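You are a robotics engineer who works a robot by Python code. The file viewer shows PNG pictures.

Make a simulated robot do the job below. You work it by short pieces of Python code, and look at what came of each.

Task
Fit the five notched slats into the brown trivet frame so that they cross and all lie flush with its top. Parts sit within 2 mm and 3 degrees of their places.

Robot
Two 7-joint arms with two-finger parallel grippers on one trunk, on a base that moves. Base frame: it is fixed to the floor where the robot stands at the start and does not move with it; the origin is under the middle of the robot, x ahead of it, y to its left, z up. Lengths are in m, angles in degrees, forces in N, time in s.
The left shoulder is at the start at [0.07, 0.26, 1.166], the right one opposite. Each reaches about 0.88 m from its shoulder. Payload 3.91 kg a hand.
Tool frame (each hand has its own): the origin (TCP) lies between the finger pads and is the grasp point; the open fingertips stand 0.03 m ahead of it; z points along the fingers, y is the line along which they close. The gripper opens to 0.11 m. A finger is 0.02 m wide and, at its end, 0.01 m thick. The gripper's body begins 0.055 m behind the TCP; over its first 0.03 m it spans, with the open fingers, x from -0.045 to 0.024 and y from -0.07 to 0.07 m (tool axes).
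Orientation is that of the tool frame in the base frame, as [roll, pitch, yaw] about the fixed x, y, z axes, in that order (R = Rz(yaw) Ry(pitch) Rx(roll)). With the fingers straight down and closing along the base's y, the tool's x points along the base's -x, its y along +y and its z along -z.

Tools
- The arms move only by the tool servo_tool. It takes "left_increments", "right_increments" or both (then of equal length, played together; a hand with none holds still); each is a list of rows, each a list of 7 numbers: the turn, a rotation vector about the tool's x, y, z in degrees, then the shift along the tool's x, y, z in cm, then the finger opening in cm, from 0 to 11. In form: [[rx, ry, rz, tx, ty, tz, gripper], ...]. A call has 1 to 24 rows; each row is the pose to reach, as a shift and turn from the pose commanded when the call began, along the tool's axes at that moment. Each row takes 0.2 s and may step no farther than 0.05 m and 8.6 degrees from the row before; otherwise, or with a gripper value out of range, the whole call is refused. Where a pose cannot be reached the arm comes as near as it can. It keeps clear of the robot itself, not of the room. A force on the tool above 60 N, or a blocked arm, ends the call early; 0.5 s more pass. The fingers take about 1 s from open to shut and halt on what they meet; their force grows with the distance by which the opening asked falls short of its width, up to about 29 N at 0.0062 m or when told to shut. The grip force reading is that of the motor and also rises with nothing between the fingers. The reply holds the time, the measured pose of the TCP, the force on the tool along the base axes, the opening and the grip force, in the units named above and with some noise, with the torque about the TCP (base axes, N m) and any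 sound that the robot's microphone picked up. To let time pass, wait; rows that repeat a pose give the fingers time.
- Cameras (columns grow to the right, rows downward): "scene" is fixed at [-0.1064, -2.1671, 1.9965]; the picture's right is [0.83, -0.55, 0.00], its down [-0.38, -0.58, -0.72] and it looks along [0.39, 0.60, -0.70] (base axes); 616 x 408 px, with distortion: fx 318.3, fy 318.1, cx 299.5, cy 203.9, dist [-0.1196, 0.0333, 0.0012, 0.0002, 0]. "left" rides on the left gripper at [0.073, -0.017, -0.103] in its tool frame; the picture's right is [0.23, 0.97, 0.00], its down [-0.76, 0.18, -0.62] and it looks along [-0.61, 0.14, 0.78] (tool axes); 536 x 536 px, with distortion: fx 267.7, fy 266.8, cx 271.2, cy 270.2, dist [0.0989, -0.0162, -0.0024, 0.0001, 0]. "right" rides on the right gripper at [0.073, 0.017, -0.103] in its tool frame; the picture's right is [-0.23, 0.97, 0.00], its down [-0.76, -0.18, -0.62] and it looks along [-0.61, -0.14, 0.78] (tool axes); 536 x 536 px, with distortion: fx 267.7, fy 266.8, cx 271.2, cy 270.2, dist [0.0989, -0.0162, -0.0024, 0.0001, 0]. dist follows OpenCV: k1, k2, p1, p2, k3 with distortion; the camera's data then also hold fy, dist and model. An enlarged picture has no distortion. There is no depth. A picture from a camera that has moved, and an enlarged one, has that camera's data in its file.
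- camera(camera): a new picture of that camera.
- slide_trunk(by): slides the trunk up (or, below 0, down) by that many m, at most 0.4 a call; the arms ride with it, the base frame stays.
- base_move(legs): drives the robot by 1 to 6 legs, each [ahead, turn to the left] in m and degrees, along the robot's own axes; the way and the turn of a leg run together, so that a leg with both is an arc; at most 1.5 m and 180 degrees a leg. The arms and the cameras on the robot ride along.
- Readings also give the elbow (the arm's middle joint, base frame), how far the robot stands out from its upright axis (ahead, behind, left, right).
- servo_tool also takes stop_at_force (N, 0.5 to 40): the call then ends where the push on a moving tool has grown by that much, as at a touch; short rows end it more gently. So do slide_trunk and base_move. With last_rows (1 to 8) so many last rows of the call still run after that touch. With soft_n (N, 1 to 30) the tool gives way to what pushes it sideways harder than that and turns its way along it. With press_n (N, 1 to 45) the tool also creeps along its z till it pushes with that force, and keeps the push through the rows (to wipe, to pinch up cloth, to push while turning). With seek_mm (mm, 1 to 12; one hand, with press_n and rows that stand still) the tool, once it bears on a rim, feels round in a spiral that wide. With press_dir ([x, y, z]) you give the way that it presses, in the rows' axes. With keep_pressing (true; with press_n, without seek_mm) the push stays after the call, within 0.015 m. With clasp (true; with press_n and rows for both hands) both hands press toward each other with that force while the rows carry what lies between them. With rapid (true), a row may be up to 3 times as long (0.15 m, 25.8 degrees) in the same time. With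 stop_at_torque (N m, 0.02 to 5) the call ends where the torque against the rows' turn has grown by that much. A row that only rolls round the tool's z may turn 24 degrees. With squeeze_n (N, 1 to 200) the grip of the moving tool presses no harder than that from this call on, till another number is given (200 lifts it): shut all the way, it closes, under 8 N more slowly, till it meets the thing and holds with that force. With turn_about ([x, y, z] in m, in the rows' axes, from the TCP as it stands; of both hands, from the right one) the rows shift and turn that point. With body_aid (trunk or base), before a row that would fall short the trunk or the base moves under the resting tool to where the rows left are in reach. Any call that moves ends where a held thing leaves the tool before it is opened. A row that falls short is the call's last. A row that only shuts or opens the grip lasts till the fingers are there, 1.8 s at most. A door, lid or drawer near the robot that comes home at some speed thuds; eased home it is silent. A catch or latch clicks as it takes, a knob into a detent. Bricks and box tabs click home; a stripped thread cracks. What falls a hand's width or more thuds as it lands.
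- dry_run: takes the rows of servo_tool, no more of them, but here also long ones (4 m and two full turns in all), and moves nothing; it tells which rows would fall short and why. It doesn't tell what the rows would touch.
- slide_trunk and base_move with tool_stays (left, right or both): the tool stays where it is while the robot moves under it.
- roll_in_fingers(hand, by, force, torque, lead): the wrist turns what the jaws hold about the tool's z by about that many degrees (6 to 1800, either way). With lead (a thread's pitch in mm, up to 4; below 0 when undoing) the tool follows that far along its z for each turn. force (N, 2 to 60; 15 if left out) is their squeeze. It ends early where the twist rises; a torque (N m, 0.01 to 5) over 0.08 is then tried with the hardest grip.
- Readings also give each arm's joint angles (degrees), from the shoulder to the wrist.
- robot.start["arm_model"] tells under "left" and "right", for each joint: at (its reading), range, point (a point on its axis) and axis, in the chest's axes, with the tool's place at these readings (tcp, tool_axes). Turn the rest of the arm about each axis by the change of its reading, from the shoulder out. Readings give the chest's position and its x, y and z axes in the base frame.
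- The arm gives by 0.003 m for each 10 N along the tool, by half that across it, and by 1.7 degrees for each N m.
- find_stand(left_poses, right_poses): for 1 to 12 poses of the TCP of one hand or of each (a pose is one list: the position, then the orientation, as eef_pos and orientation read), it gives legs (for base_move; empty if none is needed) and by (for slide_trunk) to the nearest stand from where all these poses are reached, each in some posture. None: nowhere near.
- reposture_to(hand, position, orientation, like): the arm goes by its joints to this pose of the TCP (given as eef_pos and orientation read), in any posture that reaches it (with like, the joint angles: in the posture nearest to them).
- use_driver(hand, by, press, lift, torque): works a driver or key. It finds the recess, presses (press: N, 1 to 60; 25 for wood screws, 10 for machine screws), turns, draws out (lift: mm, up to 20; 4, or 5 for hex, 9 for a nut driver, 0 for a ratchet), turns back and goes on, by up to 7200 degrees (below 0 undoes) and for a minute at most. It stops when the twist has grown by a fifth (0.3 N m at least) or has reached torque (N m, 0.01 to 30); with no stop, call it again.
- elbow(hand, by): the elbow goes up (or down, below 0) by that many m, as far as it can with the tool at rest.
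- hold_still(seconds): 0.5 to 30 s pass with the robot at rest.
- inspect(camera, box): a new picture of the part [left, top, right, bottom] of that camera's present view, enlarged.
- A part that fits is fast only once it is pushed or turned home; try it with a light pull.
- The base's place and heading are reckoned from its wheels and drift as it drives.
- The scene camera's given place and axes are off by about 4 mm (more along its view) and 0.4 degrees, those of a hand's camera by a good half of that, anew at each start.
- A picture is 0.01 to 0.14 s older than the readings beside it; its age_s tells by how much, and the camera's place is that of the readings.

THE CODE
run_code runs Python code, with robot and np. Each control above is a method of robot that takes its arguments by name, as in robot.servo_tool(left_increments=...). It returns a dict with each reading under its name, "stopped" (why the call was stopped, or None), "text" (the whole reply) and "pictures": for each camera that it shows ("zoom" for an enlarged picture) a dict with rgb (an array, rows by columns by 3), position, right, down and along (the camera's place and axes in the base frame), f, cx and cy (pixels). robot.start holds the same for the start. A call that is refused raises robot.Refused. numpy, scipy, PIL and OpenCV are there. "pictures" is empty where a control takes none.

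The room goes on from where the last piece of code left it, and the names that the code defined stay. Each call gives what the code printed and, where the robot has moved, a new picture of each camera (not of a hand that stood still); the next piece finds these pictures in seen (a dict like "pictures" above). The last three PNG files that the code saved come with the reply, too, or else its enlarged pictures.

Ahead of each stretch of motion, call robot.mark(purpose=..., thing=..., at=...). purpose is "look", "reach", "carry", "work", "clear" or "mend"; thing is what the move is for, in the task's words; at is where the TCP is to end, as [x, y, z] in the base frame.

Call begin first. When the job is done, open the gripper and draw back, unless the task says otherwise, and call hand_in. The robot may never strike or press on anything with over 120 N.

Request:
begin()

```text
The code runs in /workdir/runs/start0.
time: 0.0
left_eef_pos: [0.3768, 0.0861, 1.179]
left_orientation: [-180.0, 0.1, -179.9]
left_force: [-0.1, -0.2, 0.7]
left_ft_torque: [0.03, 0.01, 0.01]
left_width: 0.1099
left_grasp_force: 0.0
left_joint angles: [142.4, 15.7, -100.1, 117.0, -68.3, 46.6, -164.0]
left_elbow: [0.3011, 0.3298, 1.4541]
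right_eef_pos: [0.3414, -0.1801, 1.2168]
right_orientation: [179.8, 0.1, 180.0]
right_force: [-0.2, -0.8, -0.4]
right_ft_torque: [-0.02, 0.01, 0.02]
right_width: 0.11
right_grasp_force: 0.0
right_joint angles: [144.1, 30.2, -90.2, 124.5, -83.6, 53.6, -172.5]
right_elbow: [0.2697, -0.4219, 1.442]
trunk travel left (down, up): [-0.676, 0.264]
robot x, y, heading: [0.0026, 0.0025, 0.0]
stands out: [0.428, 0.284, 0.398, 0.485]
chest position: [0.0006, -0.0004, 1.1652]
chest axes: [[1.0, 0.0, -0.0001], [0.0, 1.0, 0.0001], [0.0001, -0.0001, 1.0]]
at 0 s; pictures: scene, right, left
```

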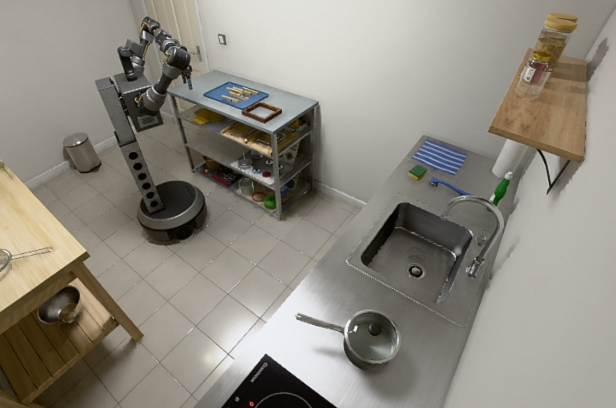

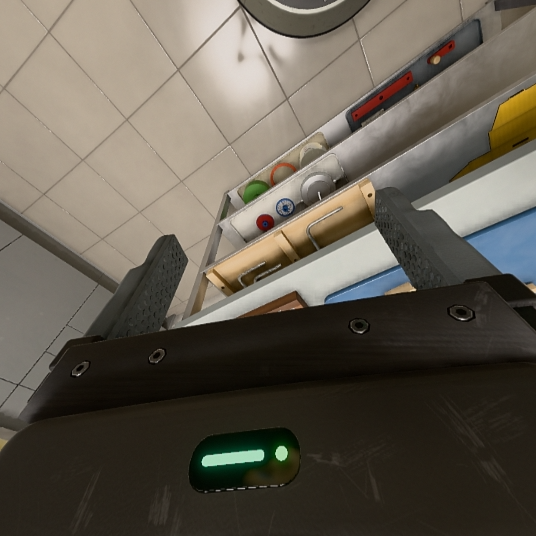

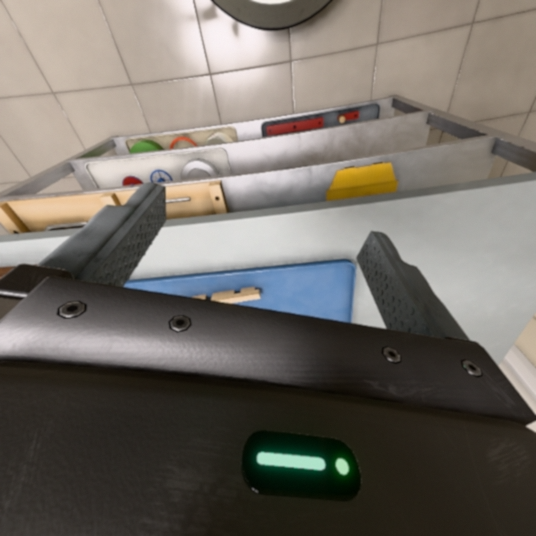

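```python
r=robot.inspect(camera="scene", box=[195,70,295,135])
print(r['text'])
z=r['pictures']['zoom']
print({k:v for k,v in z.items() if k!='rgb'}, z['rgb'].shape)
print(robot.start.keys())
print(robot.start['arm_model'])
for k,p in robot.start['pictures'].items():
    print(k,{a:b for a,b in p.items() if a!='rgb'})
```

```text
5.90 times; it has an f, cx and cy of its own
{'position': array([-0.1064, -2.1671,  1.9965]), 'right': array([ 0.8346, -0.5509,  0.    ]), 'down': array([-0.3849, -0.5831, -0.7154]), 'along': array([ 0.3941,  0.5971, -0.6987]), 'f': 1878.8, 'cx': 640.9, 'cy': 820.1, 'age_s': 0.049} (411, 616, 3)
dict_keys(['stopped', 'text', 'time', 'left_eef_pos', 'left_orientation', 'left_force', 'left_ft_torque', 'left_width', 'left_grasp_force', 'left_joint angles', 'left_elbow', 'right_eef_pos', 'right_orientation', 'right_force', 'right_ft_torque', 'right_width', 'right_grasp_force', 'right_joint angles', 'right_elbow', 'trunk travel left (down, up)', 'robot x, y, heading', 'stands out', 'chest position', 'chest axes', 'pictures', 'arm_model'])
{'left': {'at': [142.37, 15.7, -100.14, 116.98, -68.3, 46.58, -163.97], 'range': [[-66.0, 170.0], [-23.0, 147.0], [-147.0, 147.0], [2.0, 144.0], [-84.0, 84.0], [-115.0, 115.0], [-172.0, 172.0]], 'point': [[0.0698, 0.1879, 0.0001], [0.0698, 0.2602, 0.0001], [0.1365, 0.2909, 0.0866], [0.3016, 0.3333, 0.2918], [0.3227, 0.1029, 0.2555], [0.3768, 0.0874, 0.2022], [0.3768, 0.0874, 0.1472]], 'axis': [[0.0, -1.0, 0.0001], [-0.7921, 0.0, 0.6104], [-0.5876, -0.2707, -0.7625], [0.7506, 0.1695, -0.6386], [-0.6607, 0.1887, -0.7265], [0.2751, 0.9614, -0.0004], [-0.0001, 0.0005, 1.0]], 'slides': [False, False, False, False, False, False, False], 'tcp': [0.3768, 0.0873, 0.0122], 'tool_axes': [[-1.0, -0.0011, -0.0001], [-0.0011,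 1.0, -0.0005], [0.0001, -0.0005, -1.0]]}, 'right': {'at': [144.09, 30.2, -90.24, 124.55, -83.65, 53.61, -172.46], 'range': [[-66.0, 170.0], [-23.0, 147.0], [-147.0, 147.0], [2.0, 144.0], [-84.0, 84.0], [-115.0, 115.0], [-172.0, 172.0]], 'point': [[0.0698, -0.1877, 0.0001], [0.0698, -0.2601, 0.0001], [0.1274, -0.3172, 0.0796], [0.2709, -0.4236, 0.2776], [0.2794, -0.1899, 0.2878], [0.3414, -0.1816, 0.242], [0.3415, -0.1815, 0.187]], 'axis': [[0.0, -1.0, 0.0001], [0.81, 0.0, -0.5864], [0.5068, -0.503, 0.7001], [-0.8088, 0.0037, 0.5881], [0.5867, 0.0758, 0.8063], [-0.1308, 0.9914, 0.002], [0.0019, 0.0023, -1.0]], 'slides': [False, False, False, False, False, False, False], 'tcp': [0.3417, -0.1812, 0.052], 'tool_axes': [[-1.0, 0.0005, -0.0019], [0.0005, 1.0, 0.0023], [0.0019, 0.0023, -1.0]]}}
scene {'position': array([-0.1064, -2.1671,  1.9965]), 'right': array([ 0.8346, -0.5509,  0.    ]), 'down': array([-0.3849, -0.5831, -0.7154]), 'along': array([ 0.3941,  0.5971, -0.6987]), 'f': 318.3, 'cx': 299.5, 'cy': 203.9, 'fy': 318.1, 'dist': array([-0.1196,  0.0333,  0.0012,  0.0002,  0.    ]), 'model': 'radial', 'age_s': 0.049}
right {'position': array([ 0.2667, -0.1643,  1.3214]), 'right': array([0.2278, 0.9737, 0.0018]), 'down': array([ 0.7608, -0.1791,  0.6237]), 'along': array([ 0.6076, -0.1406, -0.7817]), 'f': 267.7, 'cx': 271.2, 'cy': 270.2, 'fy': 266.8, 'dist': array([ 0.0989, -0.0162, -0.0024,  0.0001,  0.    ]), 'model': 'radial', 'age_s': 0.048}
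left {'position': array([0.3049, 0.0693, 1.2804]), 'right': array([-2.287e-01,  9.735e-01,  3.000e-04]), 'down': array([0.7623, 0.1789, 0.622 ]), 'along': array([ 0.6055,  0.1425, -0.783 ]), 'f': 267.7, 'cx': 271.2, 'cy': 270.2, 'fy': 266.8, 'dist': array([ 0.0989, -0.0162, -0.0024,  0.0001,  0.    ]), 'model': 'radial', 'age_s': 0.026}
at 0 s; pictures: 002_zoom.png
```

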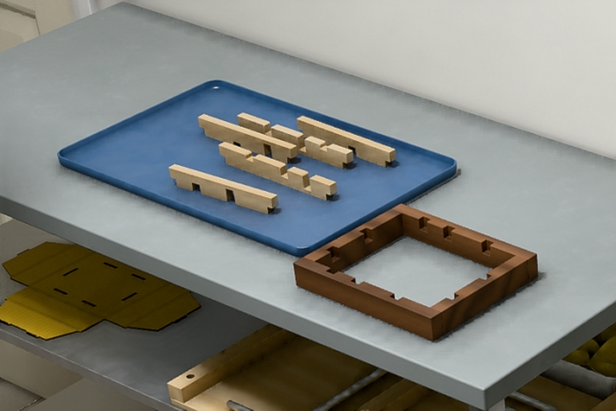

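```python
from PIL import Image
import cv2
Z={}
def insp(cam,box,name,scale=2):
    r=robot.inspect(camera=cam, box=box)
    z=r['pictures']['zoom']; Z[name]=z
    im=Image.fromarray(z['rgb'].astype('uint8'))
    im=im.resize((im.width*scale,im.height*scale),Image.LANCZOS); im.save(name+'.png')
    print(name,r['text'],z['f'],z['cx'],z['cy'],z['rgb'].shape)
    return z
insp('scene',[216,80,264,112],'s_slats')
insp('scene',[238,96,286,128],'s_frame')
```

```text
s_slats 11.97 times; it has an f, cx and cy of its own 3808.7 1036.0 1525.4 (411, 616, 3)
s_frame 12.23 times; it has an f, cx and cy of its own 3893.4 774.5 1347.1 (411, 616, 3)
at 0 s; pictures: s_slats.png, s_frame.png
```

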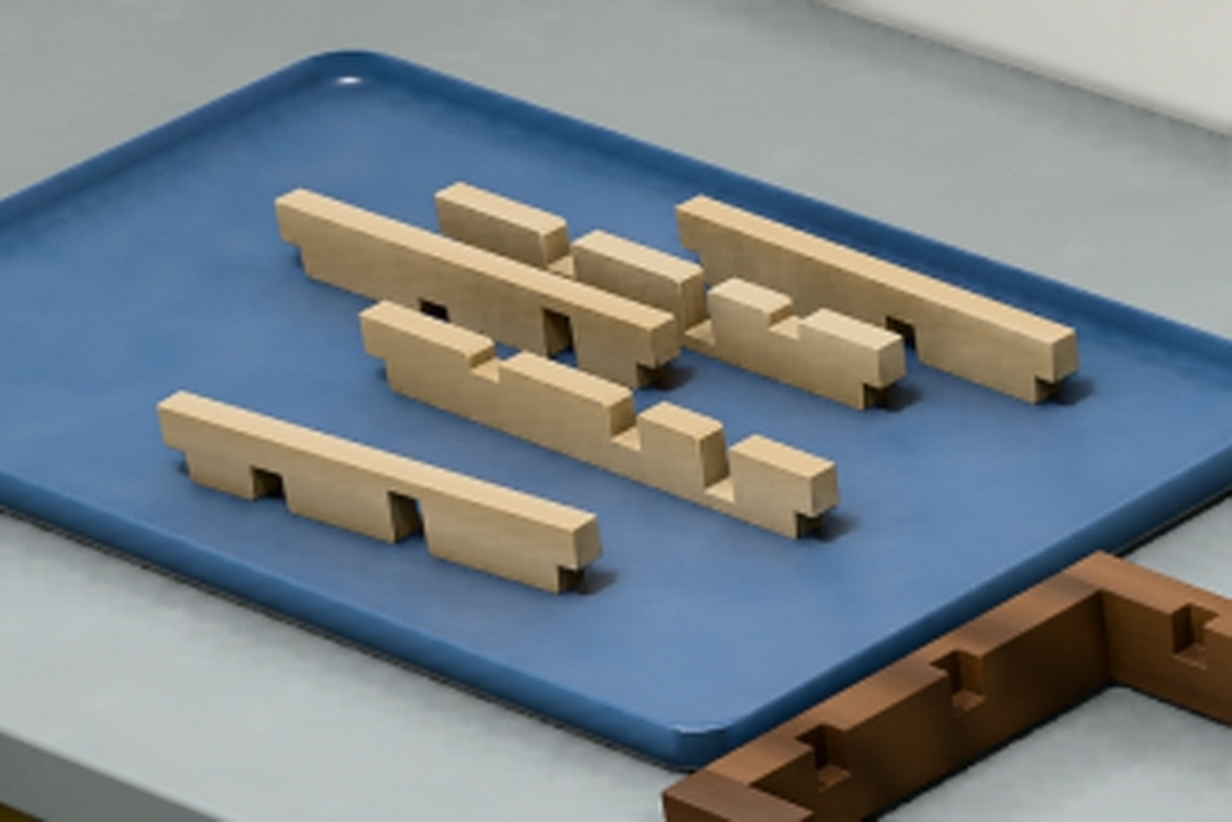

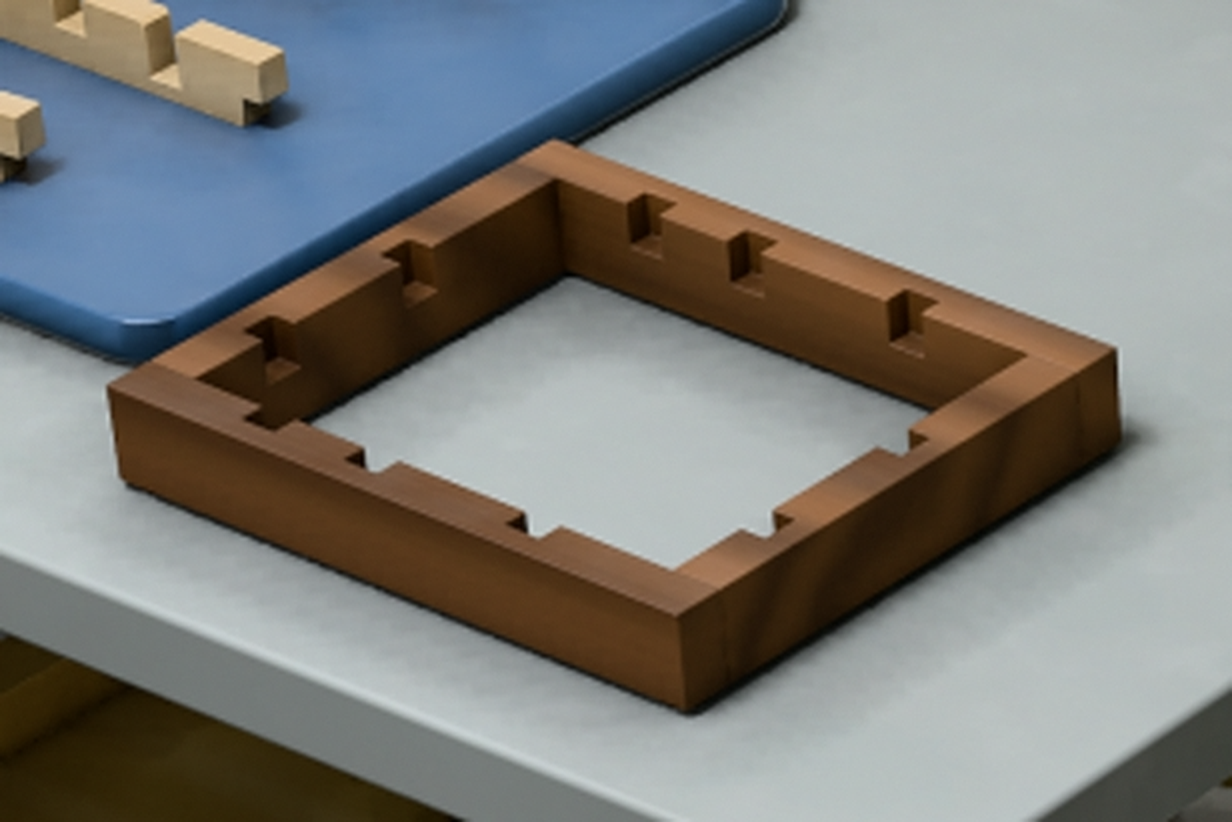

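```python
insp('left',[110,220,380,350],'l0')
insp('right',[230,240,440,340],'r0')
insp('scene',[165,62,325,145],'s_table')
```

```text
l0 2.04 times; it has an f, cx and cy of its own 544.9 317.9 238.0 (536, 536, 3)
r0 2.63 times; it has an f, cx and cy of its own 702.9 107.7 216.2 (536, 536, 3)
s_table 3.69 times; it has an f, cx and cy of its own 1173.8 519.6 588.9 (411, 616, 3)
at 0 s; pictures: l0.png, r0.png, s_table.png
```

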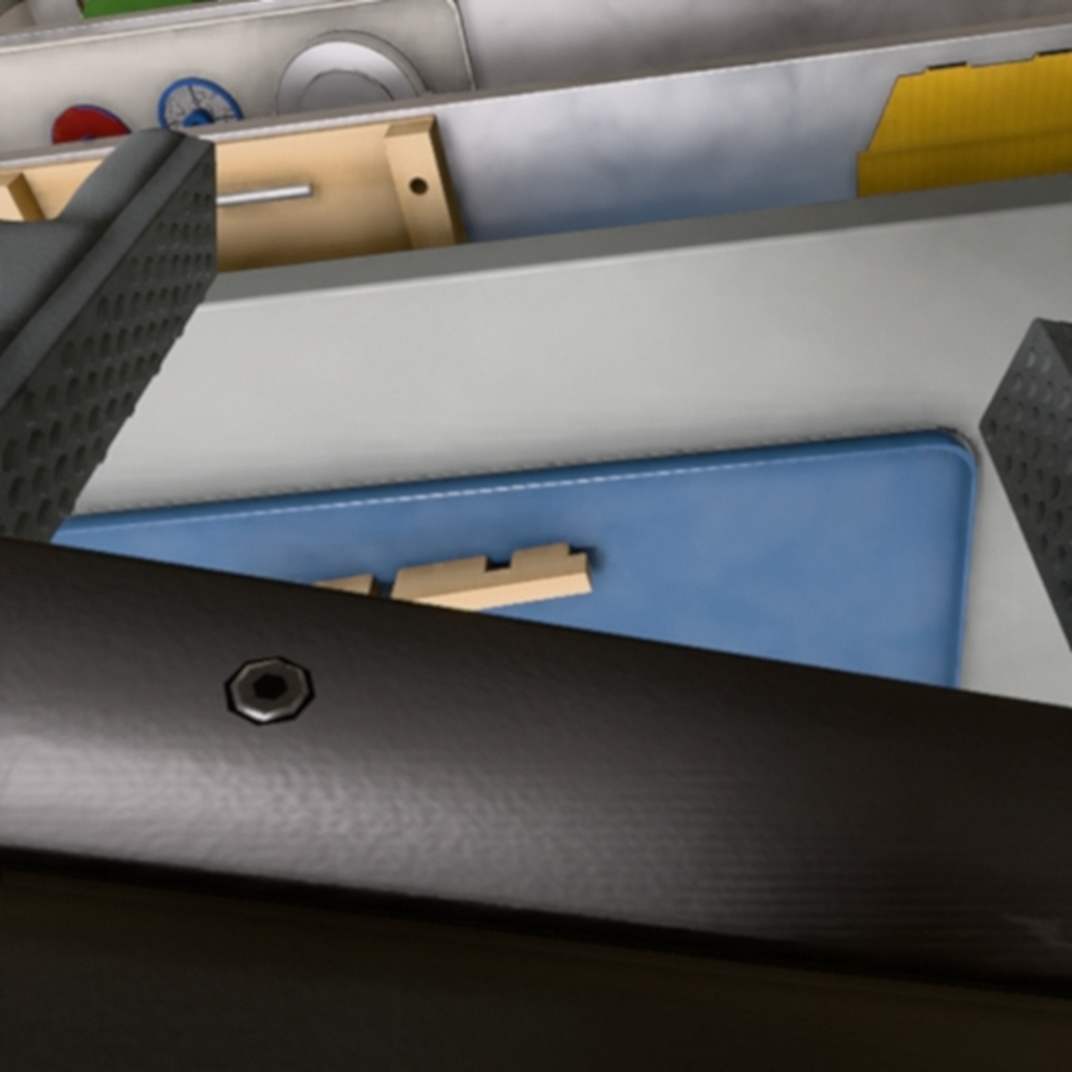

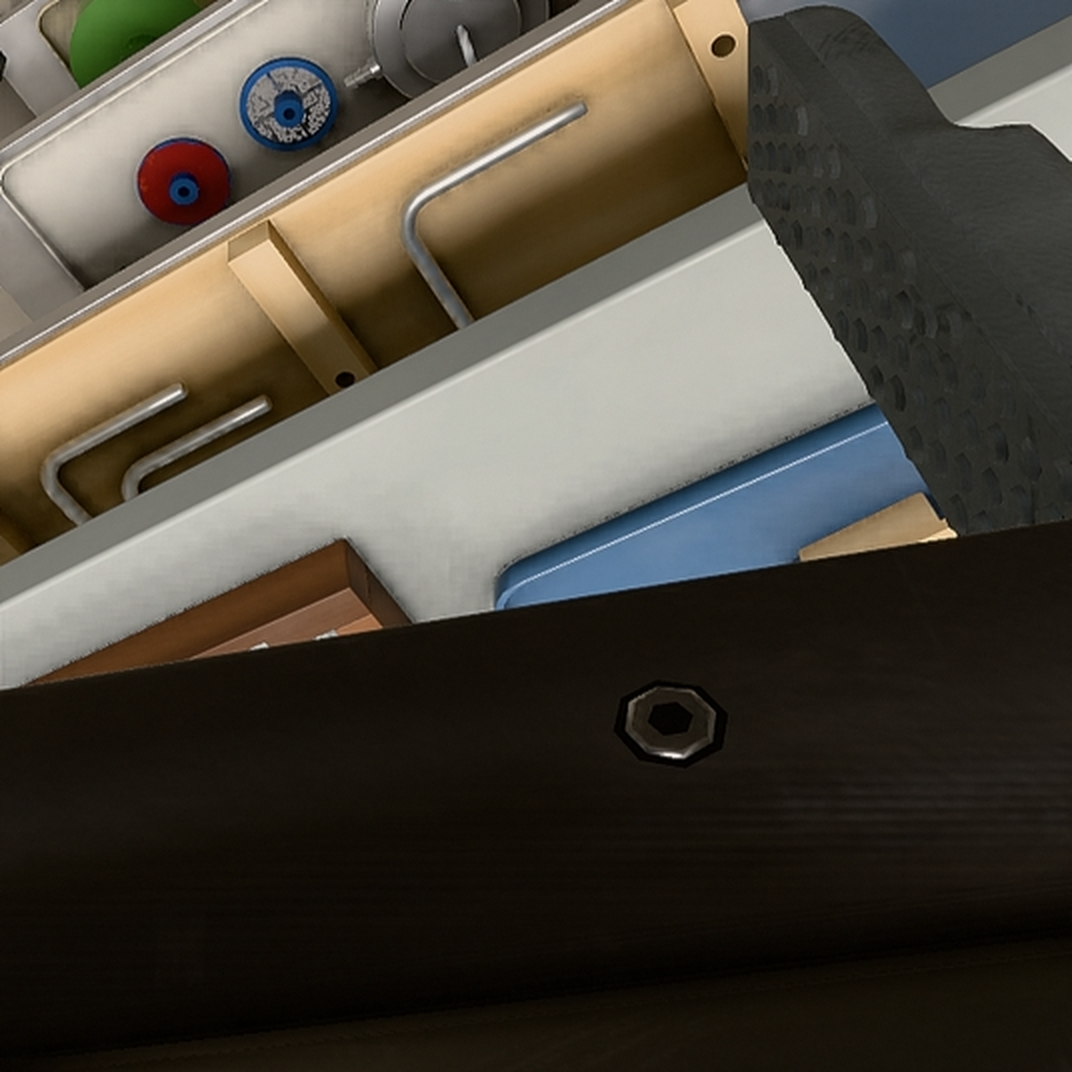

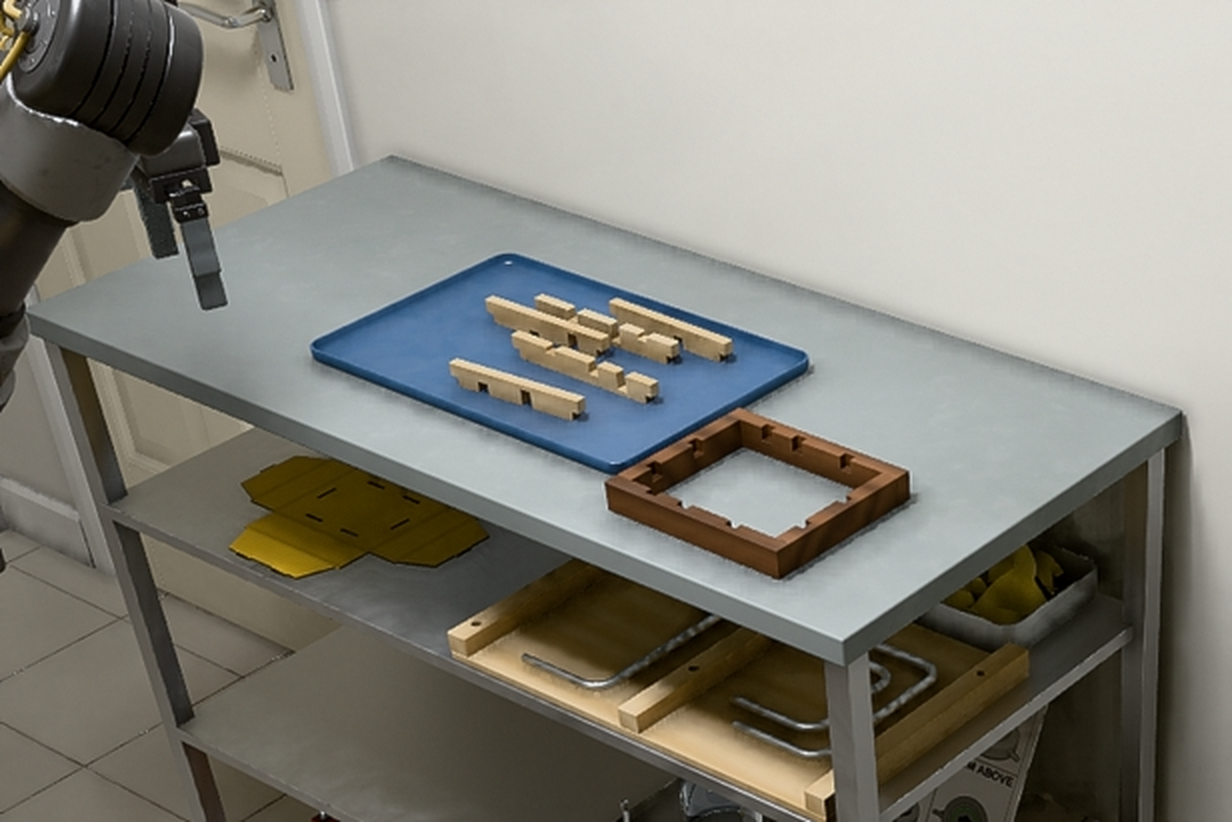

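```python
np.set_printoptions(precision=4,suppress=True)
def ray(z,u,v,s=2):
    u=(u+0.5)/s-0.5; v=(v+0.5)/s-0.5
    d=z['along']+z['right']*(u-z['cx'])/z['f']+z['down']*(v-z['cy'])/z['f']
    return z['position'],d/np.linalg.norm(d)
def tri(rays):
    A=np.zeros((3,3));b=np.zeros(3)
    for o,d in rays:
        M=np.eye(3)-np.outer(d,d);A+=M;b+=M@o
    p=np.linalg.solve(A,b)
    return p,[np.linalg.norm(np.cross(p-o,d)) for o,d in rays]
def onz(z,u,v,h,s=2):
    o,d=ray(z,u,v,s); return o+d*(h-o[2])/d[2]
print('frame corner bottom',tri([ray(Z['s_frame'],122,480),ray(Z['r0'],343,539)]))
print('frame corner top',tri([ray(Z['s_frame'],107,385),ray(Z['r0'],350,587)]))
print('slat end top',tri([ray(Z['s_slats'],158,403),ray(Z['l0'],587,571)]))
print('slat end top2',tri([ray(Z['s_slats'],183,391),ray(Z['l0'],592,592)]))
print('slat end bot',tri([ray(Z['s_slats'],189,474),ray(Z['l0'],568,543)]))
print('slat end bot',tri([ray(Z['s_slats'],557,591),ray(Z['r0'],799,548)]))
```

```text
frame corner bottom (array([ 0.689 , -0.2048,  0.8708]), [np.float64(0.0012228307007668524), np.float64(0.0012228307007663894)])
frame corner top (array([ 0.6889, -0.204 ,  0.9005]), [np.float64(0.0011434820836777556), np.float64(0.0011434820836779165)])
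slat end top (array([0.6709, 0.1304, 0.8928]), [np.float64(0.0025363408233646323), np.float64(0.002536340823364535)])
slat end top2 (array([0.6824, 0.1354, 0.893 ]), [np.float64(0.0012808307287097377), np.float64(0.0012808307287100278)])
slat end bot (array([0.6733, 0.1203, 0.8723]), [np.float64(0.002549643073489245), np.float64(0.002549643073489423)])
slat end bot (array([ 0.7424, -0.0097,  0.8685]), [np.float64(0.0009666987761424045), np.float64(0.0009666987761423647)])
at 0 s; pictures: none, as the robot has not moved
```

```python
zs=Z['s_slats'];zf=Z['s_frame']
h=0.897
sl={'A':[(158,403),(183,391),(573,530),(598,515)],'B':[(360,312),(386,300),(811,475),(836,462)],'C':[(275,199),(301,188),(651,327),(676,315)],'D':[(435,193),(459,181),(879,346),(904,334)],'E':[(677,207),(700,195),(1052,340),(1076,328)]}
for k,v in sl.items():
    P=np.array([onz(zs,*p,h) for p in v]); a=P[:2].mean(0);b=P[2:].mean(0)
    print(k,P[:,:2].round(4).tolist(),'c',(a+b)/2,'L',np.linalg.norm(a-b),'w',np.linalg.norm(P[0]-P[1]),'ang',np.degrees(np.arctan2(*(a-b)[[1,0]])))
F=np.array([onz(zf,*p,0.899) for p in [(107,385),(556,139),(1117,348),(680,615)]]);print(F)
for i in range(4):
    d=F[(i+1)%4]-F[i];print(np.linalg.norm(d),np.degrees(np.arctan2(d[1],d[0])))
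zt=Z['s_table']
print([onz(zt,*p,0.87) for p in [(28,310),(390,155),(1183,410),(843,640)]])
print([onz(zt,*p,0.878) for p in [(308,348),(508,250),(812,353),(615,468)]])
```

```text
A [[0.671, 0.1255], [0.6811, 0.1291], [0.7439, -0.0282], [0.7548, -0.0233]] c [0.7127 0.0508 0.897 ] L 0.16972583081313167 w 0.010759122990161378 ang 115.58123609441458
B [[0.7526, 0.1509], [0.7634, 0.1544], [0.823, -0.0354], [0.8336, -0.0316]] c [0.7932 0.0596 0.897 ] L 0.19895510381687598 w 0.011387747061219665 ang 110.68124920840975
C [[0.7646, 0.2457], [0.7754, 0.2489], [0.8272, 0.0884], [0.8379, 0.0919]] c [0.8013 0.1687 0.897 ] L 0.1691277636856971 w 0.011251163113805732 ang 111.70010111528403
D [[0.8113, 0.2205], [0.822, 0.2247], [0.8828, 0.035], [0.8936, 0.0384]] c [0.8524 0.1296 0.897 ] L 0.19922285440360699 w 0.011487236967458897 ang 111.05538197688905
E [[0.8742, 0.1659], [0.8848, 0.1701], [0.9318, 0.0079], [0.9424, 0.0114]] c [0.9083 0.0889 0.897 ] L 0.16847326076492197 w 0.011360464857494704 ang 109.98047441805657
[[ 0.6914 -0.1997  0.899 ]
 [ 0.8729 -0.1354  0.899 ]
 [ 0.9471 -0.3419  0.899 ]
 [ 0.7664 -0.4065  0.899 ]]
0.1925377078514263 19.50299277892107
0.21940300912577146 -70.23170976413128
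0.19190150556296207 -160.33336250684405
0.21995496431719228 109.93355499262942
[array([0.3524, 0.5582, 0.87  ]), array([0.8571, 0.7556, 0.87  ]), array([ 1.2782, -0.338 ,  0.87  ]), array([ 0.7626, -0.5301,  0.87  ])]
[array([0.5715, 0.2799, 0.878 ]), array([0.8546, 0.3949, 0.878 ]), array([ 1.0153, -0.0273,  0.878 ]), array([ 0.7276, -0.1419,  0.878 ])]
at 0 s; pictures: none, as the robot has not moved
```

```python
def proj(z,P):
    P=np.atleast_2d(P)-z['position']
    d=P@z['along']
    return np.stack([z['cx']+z['f']*(P@z['right'])/d, z['cy']+z['f']*(P@z['down'])/d],-1)
# several zooms with slightly shifted boxes
rng=np.random.default_rng(0)
SS=[]
for i in range(8):
    dx,dy=rng.integers(-4,5,2)
    SS.append(robot.inspect(camera='scene',box=[int(205+dx),int(72+dy),int(295+dx),int(132+dy)])['pictures']['zoom'])
print(SS[0]['f'])
def rect(zs,o,ex,ey,xr,yr,res):
    xs=np.arange(xr[0],xr[1],res); ys=np.arange(yr[1],yr[0],-res)
    X,Y=np.meshgrid(xs,ys); P=o+X[...,None]*ex+Y[...,None]*ey
    acc=0
    for z in zs:
        uv=proj(z,P.reshape(-1,3)).reshape(*X.shape,2).astype('float32')
        acc=acc+cv2.remap(z['rgb'].astype('float32'),uv[...,0],uv[...,1],cv2.INTER_CUBIC)
    return np.clip(acc/len(zs),0,255).astype('uint8')
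ims=[]
for k,v in sl.items():
    P=np.array([onz(zs,*p,h) for p in v]); a=P[0];b=P[2]
    ex=(b-a)/np.linalg.norm(b-a)
    im=rect(SS,a,ex,np.array([0,0,1.]),(-0.01,0.21),(-0.035,0.01),0.0002).copy()
    for x in range(0,210,10): cv2.line(im,(50+x*5,0),(50+x*5,8 if x%50 else 16),(255,0,0),1)
    for y in range(0,35,5): cv2.line(im,(0,50+y*5),(10,50+y*5),(255,0,0),1)
    cv2.putText(im,k,(15,30),0,0.8,(255,255,255),2)
    ims.append(im)
Image.fromarray(np.vstack(ims)).save('sides.png')
th=np.radians(19.75);U=np.array([np.cos(th),np.sin(th),0]);V=np.array([-np.sin(th),np.cos(th),0])
Fc=F.mean(0)
Image.fromarray(rect(SS,Fc,-V,U,(-0.12,0.12),(-0.11,0.11),0.0002)).save('ftop.png')
```

```text
2049.2
at 0 s; pictures: sides.png, ftop.png
```

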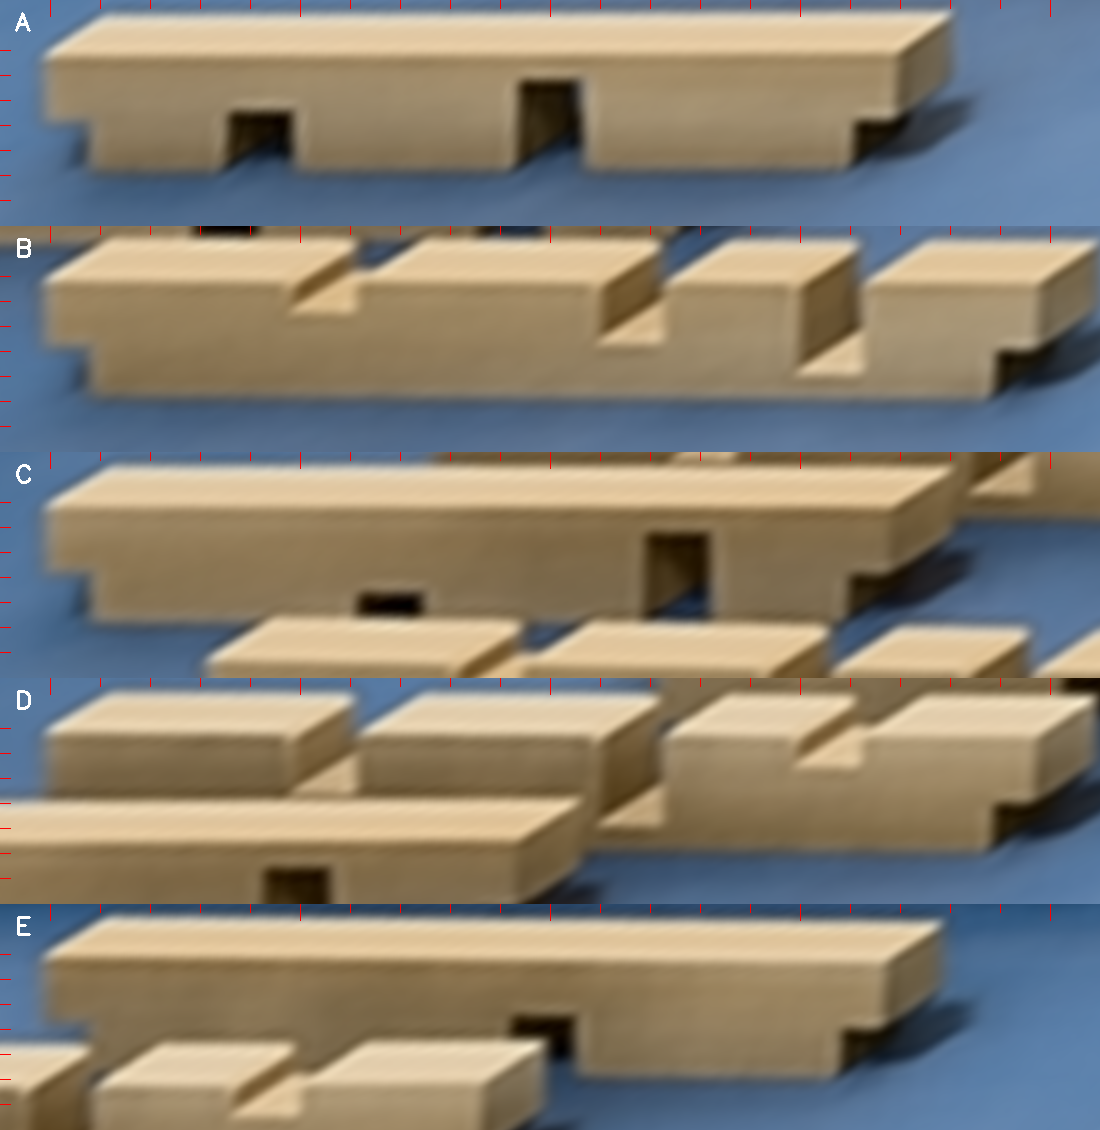

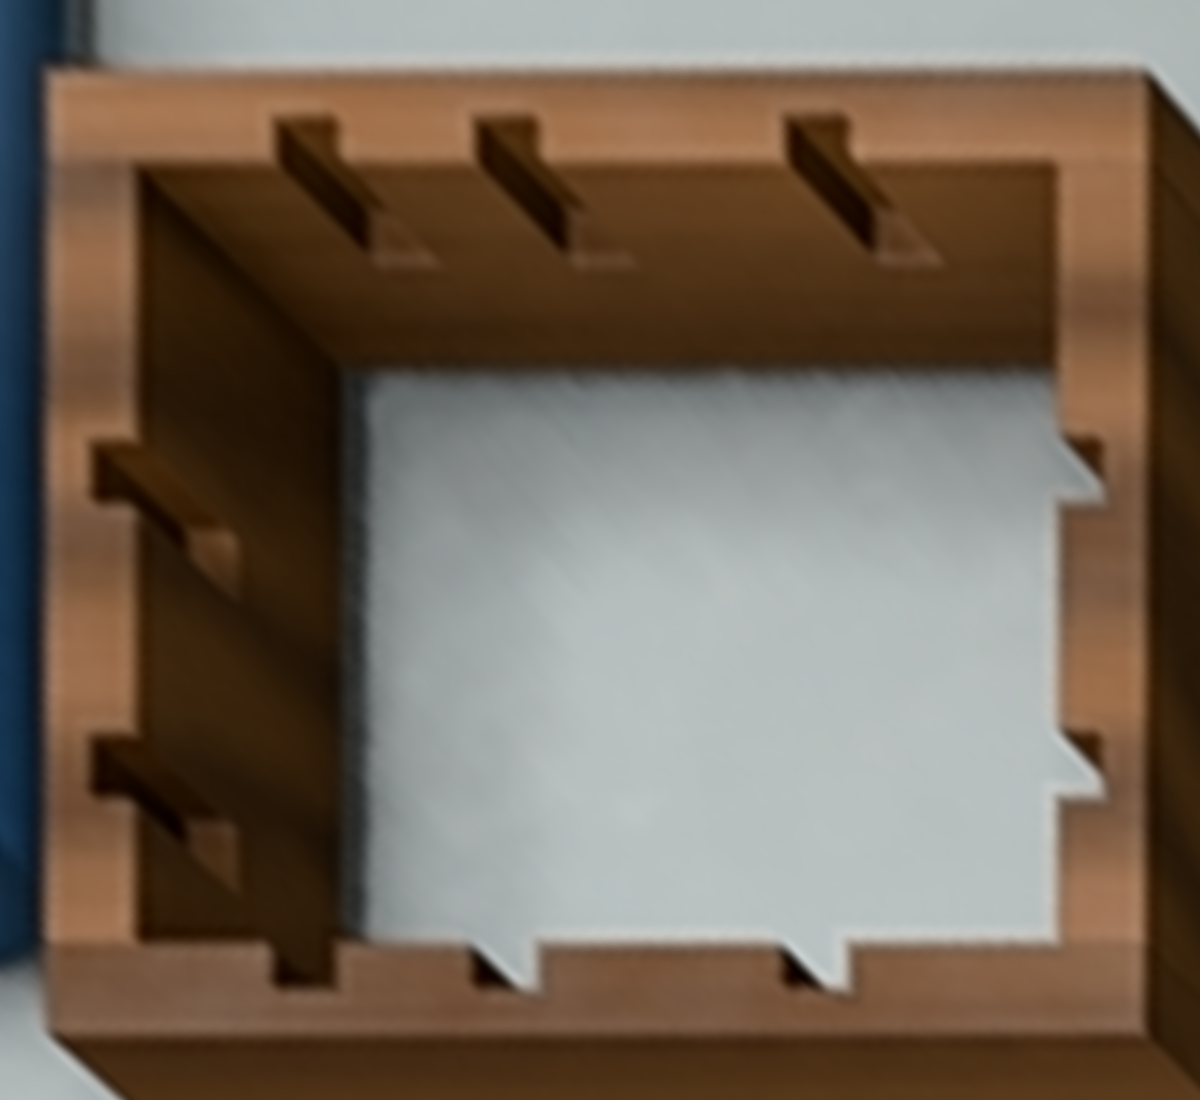

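```python
from scipy.spatial.transform import Rotation as Rot
from scipy.optimize import least_squares
AM=robot.start['arm_model']
def fk(hand,q,full=False):
    m=AM[hand];R=np.eye(3);t=np.zeros(3);pts=[];axs=[]
    for i in range(7):
        a=np.array(m['axis'][i]);a/=np.linalg.norm(a);p=np.array(m['point'][i])
        pts.append(R@p+t);axs.append(R@a)
        Ri=Rot.from_rotvec(a*np.radians(q[i]-m['at'][i])).as_matrix()
        t=t+R@(p-Ri@p);R=R@Ri
    P=R@np.array(m['tcp'])+t;Rt=R@np.array(m['tool_axes']).T
    return (P,Rt,np.array(pts),np.array(axs)) if full else (P,Rt)
def Rdown(ang):  # tool x along base heading ang, fingers down
    a=np.radians(ang);x=np.array([np.cos(a),np.sin(a),0]);z=np.array([0,0,-1.])
    return np.stack([x,np.cross(z,x),z],1)
def ik(hand,P,R,q0,it=60,k0=0.15):
    rg=np.array(AM[hand]['range']);mid=rg.mean(1);hw=(rg[:,1]-rg[:,0])/2;q=np.array(q0,float)
    for i in range(it):
        p,r,pts,axs=fk(hand,q,True)
        e=np.r_[P-p,0.2*Rot.from_matrix(R@r.T).as_rotvec()]
        J=np.vstack([np.cross(axs,p-pts).T,0.2*axs.T])
        Jp=J.T@np.linalg.inv(J@J.T+1e-5*np.eye(6))
        g=-((q-mid)/hw)**5*k0*(i<it-8)
        dq=Jp@e+(np.eye(7)-Jp@J)@g
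        dq*=min(1,0.2/max(1e-9,abs(dq).max()))
        q=np.clip(q+np.degrees(dq),rg[:,0],rg[:,1])
    return q,np.linalg.norm(e)
SC={k:np.array([onz(zs,*p,h) for p in v]).mean(0) for k,v in sl.items()}
def test(bx,by,hd,cz,hand='right'):
    Rb=Rot.from_euler('z',hd,degrees=True).as_matrix();o=np.array([bx,by,cz])
    print('stand',bx,by,hd,cz)
    for n,P in list(SC.items())+[('F',Fc)]:
        q=np.array(AM[hand]['at']);q[6]=0
        Pl=Rb.T@(np.array([P[0],P[1],0.91])-o)
        q,e=ik(hand,Pl,Rb.T@Rdown(20),q,100)
        print(' ',n,q.round(0),round(e,4),'elbow',(Rb@fk(hand,q,True)[2][3]+o).round(2))
test(0.2,0.035,20,1.166);test(0.2,0.06,35,1.166);test(0.2,0.06,35,1.05)
def rpy(R): return Rot.from_matrix(R).as_euler('xyz',degrees=True).tolist()
poses=[[*SC[k][:2],0.91,*rpy(Rdown(20+a))] for k,a in [('B',-90),('D',90),('C',90),('E',-90),('A',-90)]]+[[*Fc[:2],0.91,*rpy(Rdown(20+a))] for a in (-90,0,90)]
print(robot.find_stand(right_poses=[[float(x) for x in p] for p in poses])['text'])
```

```text
stand 0.2 0.035 20 1.166
  A [ 107.   21. -115.  110.  -67.    9.   -3.] 0.0 elbow [ 0.72 -0.17  1.26]
  B [ 105.   19. -117.   90.  -69.   14.  -20.] 0.0 elbow [ 0.72 -0.16  1.25]
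  C [ 103.    2. -118.   67.  -69.   22.  -23.] 0.0 elbow [ 0.7  -0.04  1.24]
  D [ 102.    4. -120.   58.  -71.   25.  -35.] 0.0 elbow [ 0.71 -0.06  1.23]
  E [  99.    3. -126.   41.  -72.   33.  -49.] 0.0 elbow [ 0.71 -0.05  1.21]
  F [ 110.   63. -118.   97.  -78.    8.  -57.] 0.0 elbow [ 0.65 -0.42  1.22]
stand 0.2 0.06 35 1.166
  A [ 110.   46. -117.  129.  -72.    3.    6.] 0.0 elbow [ 0.77 -0.16  1.25]
  B [ 109.   46. -117.  111.  -73.    7.  -12.] 0.0 elbow [ 0.77 -0.17  1.24]
  C [ 106.   30. -117.   95.  -70.   12.  -11.] 0.0 elbow [ 0.77 -0.06  1.25]
  D [ 106.   35. -118.   88.  -71.   13.  -22.] 0.0 elbow [ 0.78 -0.09  1.24]
  E [ 105.   37. -119.   77.  -73.   16.  -36.] 0.0 elbow [ 0.78 -0.11  1.23]
  F [ 31.  95. -34. 105. -84.   3. -63.] 0.0102 elbow [ 0.63 -0.42  1.19]
stand 0.2 0.06 35 1.05
  A [ 129.   45. -117.  130.  -74.   22.    6.] 0.0 elbow [ 0.74 -0.19  1.22]
  B [ 127.   44. -123.  111.  -76.   22.  -12.] 0.0 elbow [ 0.74 -0.17  1.21]
  C [ 122.   28. -122.   95.  -72.   26.  -11.] 0.0 elbow [ 0.74 -0.06  1.22]
  D [ 122.   32. -125.   88.  -74.   27.  -23.] 0.0 elbow [ 0.75 -0.09  1.21]
  E [ 120.   34. -128.   76.  -77.   29.  -37.] 0.0 elbow [ 0.76 -0.1   1.2 ]
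  F [154.  89. -94. 107. -84.  16. -65.] 0.3703 elbow [ 0.64 -0.41  1.09]
legs: [[0.225, 0.0], [0.0, 30.0]]
by: 0.0
at 0 s; pictures: scene
```

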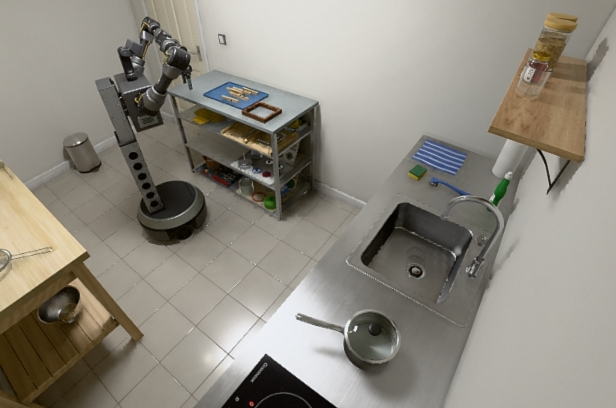

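```python
for i in range(4):
    r=robot.camera(camera='right');p=r['pictures']['right']
    print(p['position'],p['along'],p['right'])
print(r['text'],r.keys())
test(0.2,0.03,17,1.166);test(0.19,0.04,23,1.166)
import inspect as _i
print([m for m in dir(robot) if not m.startswith('_')])
insp('scene',[120,130,330,260],'s_base')
```

```text
[ 0.2667 -0.1643  1.3214] [ 0.6076 -0.1406 -0.7817] [0.2278 0.9737 0.0018]
[ 0.2667 -0.1643  1.3214] [ 0.6076 -0.1406 -0.7817] [0.2278 0.9737 0.0018]
[ 0.2667 -0.1643  1.3214] [ 0.6076 -0.1406 -0.7817] [0.2278 0.9737 0.0018]
[ 0.2667 -0.1643  1.3214] [ 0.6076 -0.1406 -0.7817] [0.2278 0.9737 0.0018]
taken dict_keys(['stopped', 'text', 'taken', 'pictures'])
stand 0.2 0.03 17 1.166
  A [ 107.   17. -115.  106.  -67.   10.   -5.] 0.0 elbow [ 0.71 -0.17  1.26]
  B [ 105.   14. -117.   85.  -68.   16.  -22.] 0.0 elbow [ 0.71 -0.15  1.25]
  C [ 102.   -5. -119.   60.  -70.   25.  -27.] 0.0 elbow [ 0.68 -0.04  1.23]
  D [ 101.   -3. -122.   50.  -71.   29.  -39.] 0.0 elbow [ 0.69 -0.05  1.22]
  E [  99.   -6. -139.   34.  -65.   45.  -46.] 0.0 elbow [ 0.68 -0.03  1.2 ]
  F [ 109.   57. -119.   95.  -76.    9.  -57.] 0.0 elbow [ 0.64 -0.42  1.23]
stand 0.19 0.04 23 1.166
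  A [ 107.   26. -116.  112.  -68.    8.   -3.] 0.0 elbow [ 0.72 -0.17  1.26]
  B [ 106.   24. -117.   92.  -69.   13.  -20.] 0.0 elbow [ 0.73 -0.16  1.25]
  C [ 103.    7. -118.   71.  -69.   21.  -23.] 0.0 elbow [ 0.71 -0.04  1.24]
  D [ 102.   10. -119.   62.  -71.   23.  -34.] 0.0 elbow [ 0.71 -0.06  1.23]
  E [ 100.    9. -124.   45.  -73.   29.  -49.] 0.0 elbow [ 0.71 -0.06  1.21]
  F [ 111.   67. -118.   96.  -80.    7.  -59.] 0.0 elbow [ 0.64 -0.42  1.21]
['Refused', 'start']
s_base 2.82 times; it has an f, cx and cy of its own 897.0 529.2 232.2 (411, 616, 3)
at 0 s; pictures: s_base.png
```

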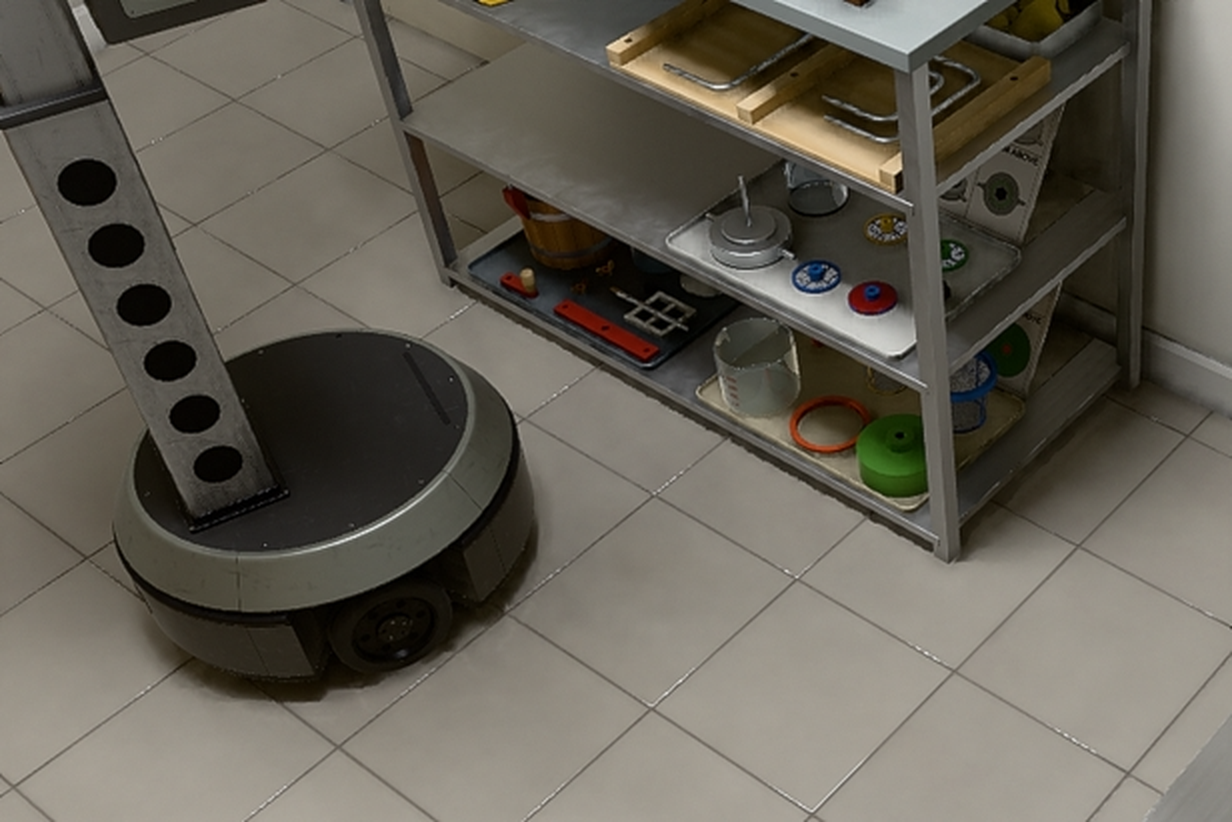

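```python
print([onz(Z['s_base'],*p,0)@U for p in [(445,287),(945,562)]])
robot.mark(purpose='reach',thing='notched slats',at=[0.586,-0.008,1.217])
r=robot.base_move(legs=[[0.205,21.0]])
print(r['text'])
last=r
```

```text
[np.float64(0.513029938452725), np.float64(0.533077584271687)]
time: 2.3
left_eef_pos: [0.5154, 0.2546, 1.1782]
left_orientation: [-180.0, 0.0, -158.5]
left_force: [-0.1, 0.2, 0.1]
left_ft_torque: [0.03, -0.01, -0.02]
left_width: 0.1099
left_grasp_force: 0.0
left_joint angles: [142.4, 15.7, -100.1, 117.0, -68.3, 46.6, -163.9]
left_elbow: [0.3586, 0.4565, 1.4586]
right_eef_pos: [0.5803, -0.0089, 1.2177]
right_orientation: [179.8, 0.1, -158.8]
right_force: [-0.5, 0.0, 0.1]
right_ft_torque: [0.03, 0.0, -0.03]
right_width: 0.11
right_grasp_force: 0.1
right_joint angles: [144.7, 30.2, -91.1, 124.6, -82.8, 53.7, -172.3]
right_elbow: [0.6028, -0.2602, 1.444]
trunk travel left (down, up): [-0.676, 0.264]
robot x, y, heading: [0.1959, 0.0362, 20.9]
stands out: [0.426, 0.284, 0.398, 0.486]
chest position: [0.1968, 0.0361, 1.1655]
chest axes: [[0.9316, 0.3636, 0.0009], [-0.3636, 0.9316, 0.0004], [-0.0007, -0.0007, 1.0]]
at 2 s; pictures: scene, right, left
```

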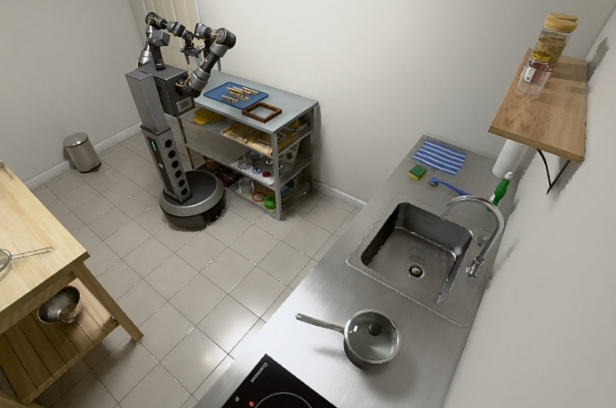

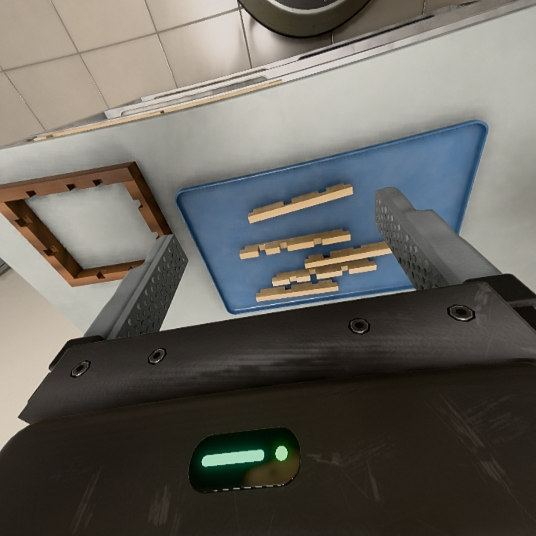

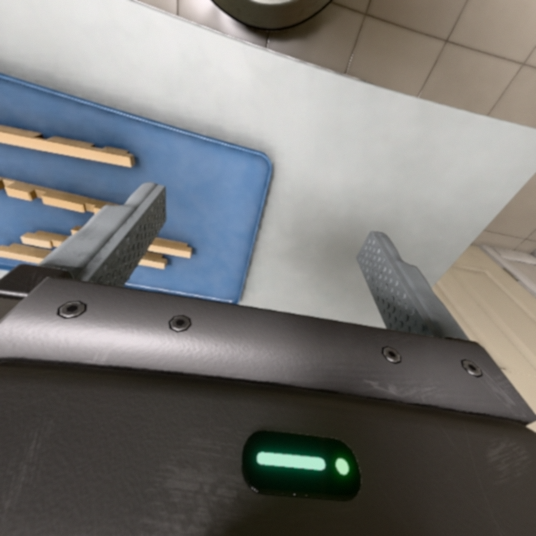

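```python
VIEWS={}
def tiles(cam,name,region,size=90,step=84):
    l,t,r_,b=region;out=[]
    nx=max(1,int(np.ceil((r_-l-size)/step))+1);ny=max(1,int(np.ceil((b-t-size)/step))+1)
    for y in np.linspace(t,b-size,ny):
        for x in np.linspace(l,r_-size,nx):
            z=robot.inspect(camera=cam,box=[int(x),int(y),int(x)+size,int(y)+size])['pictures']['zoom']
            z['rgb']=np.asarray(z['rgb']).astype('uint8');out.append(z)
    full=robot.camera(camera=cam)['pictures'][cam]
    VIEWS[name]={'tiles':out,'full':full,'read':{k:v for k,v in last.items() if k!='pictures'},'cam':cam}
    return VIEWS[name]
import time
t0=time.time()
insp('right',[225,160,395,330],'r1s');insp('right',[0,140,180,320],'r1f')
print(time.time()-t0)
for k in ('r1s','r1f'): print({a:b for a,b in Z[k].items() if a!='rgb'})
print({a:b for a,b in seen['right'].items() if a!='rgb'})
print({a:b for a,b in last['pictures']['right'].items() if a!='rgb'} if 'right' in last['pictures'] else None)
```

```text
r1s 3.19 times; it has an f, cx and cy of its own 854.3 147.9 345.4 (536, 536, 3)
r1f 3.05 times; it has an f, cx and cy of its own 817.3 771.8 385.1 (536, 536, 3)
2.3773953914642334
{'position': array([ 0.5048, -0.0189,  1.3197]), 'right': array([-0.1412,  0.99  ,  0.0034]), 'down': array([0.7738, 0.1082, 0.624 ]), 'along': array([ 0.6175,  0.0908, -0.7814]), 'f': 854.3, 'cx': 147.9, 'cy': 345.4, 'age_s': 0.042}
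{'position': array([ 0.5048, -0.0189,  1.3197]), 'right': array([-0.1412,  0.99  ,  0.0034]), 'down': array([0.7738, 0.1082, 0.624 ]), 'along': array([ 0.6175,  0.0908, -0.7814]), 'f': 817.3, 'cx': 771.8, 'cy': 385.1, 'age_s': 0.042}
{'position': array([ 0.5048, -0.0189,  1.3197]), 'right': array([-0.1412,  0.99  ,  0.0034]), 'down': array([0.7738, 0.1082, 0.624 ]), 'along': array([ 0.6175,  0.0908, -0.7814]), 'f': 267.7, 'cx': 271.2, 'cy': 270.2, 'fy': 266.8, 'dist': array([ 0.0989, -0.0162, -0.0024,  0.0001,  0.    ]), 'model': 'radial', 'age_s': 0.042}
None
at 2 s; pictures: r1s.png, r1f.png
```

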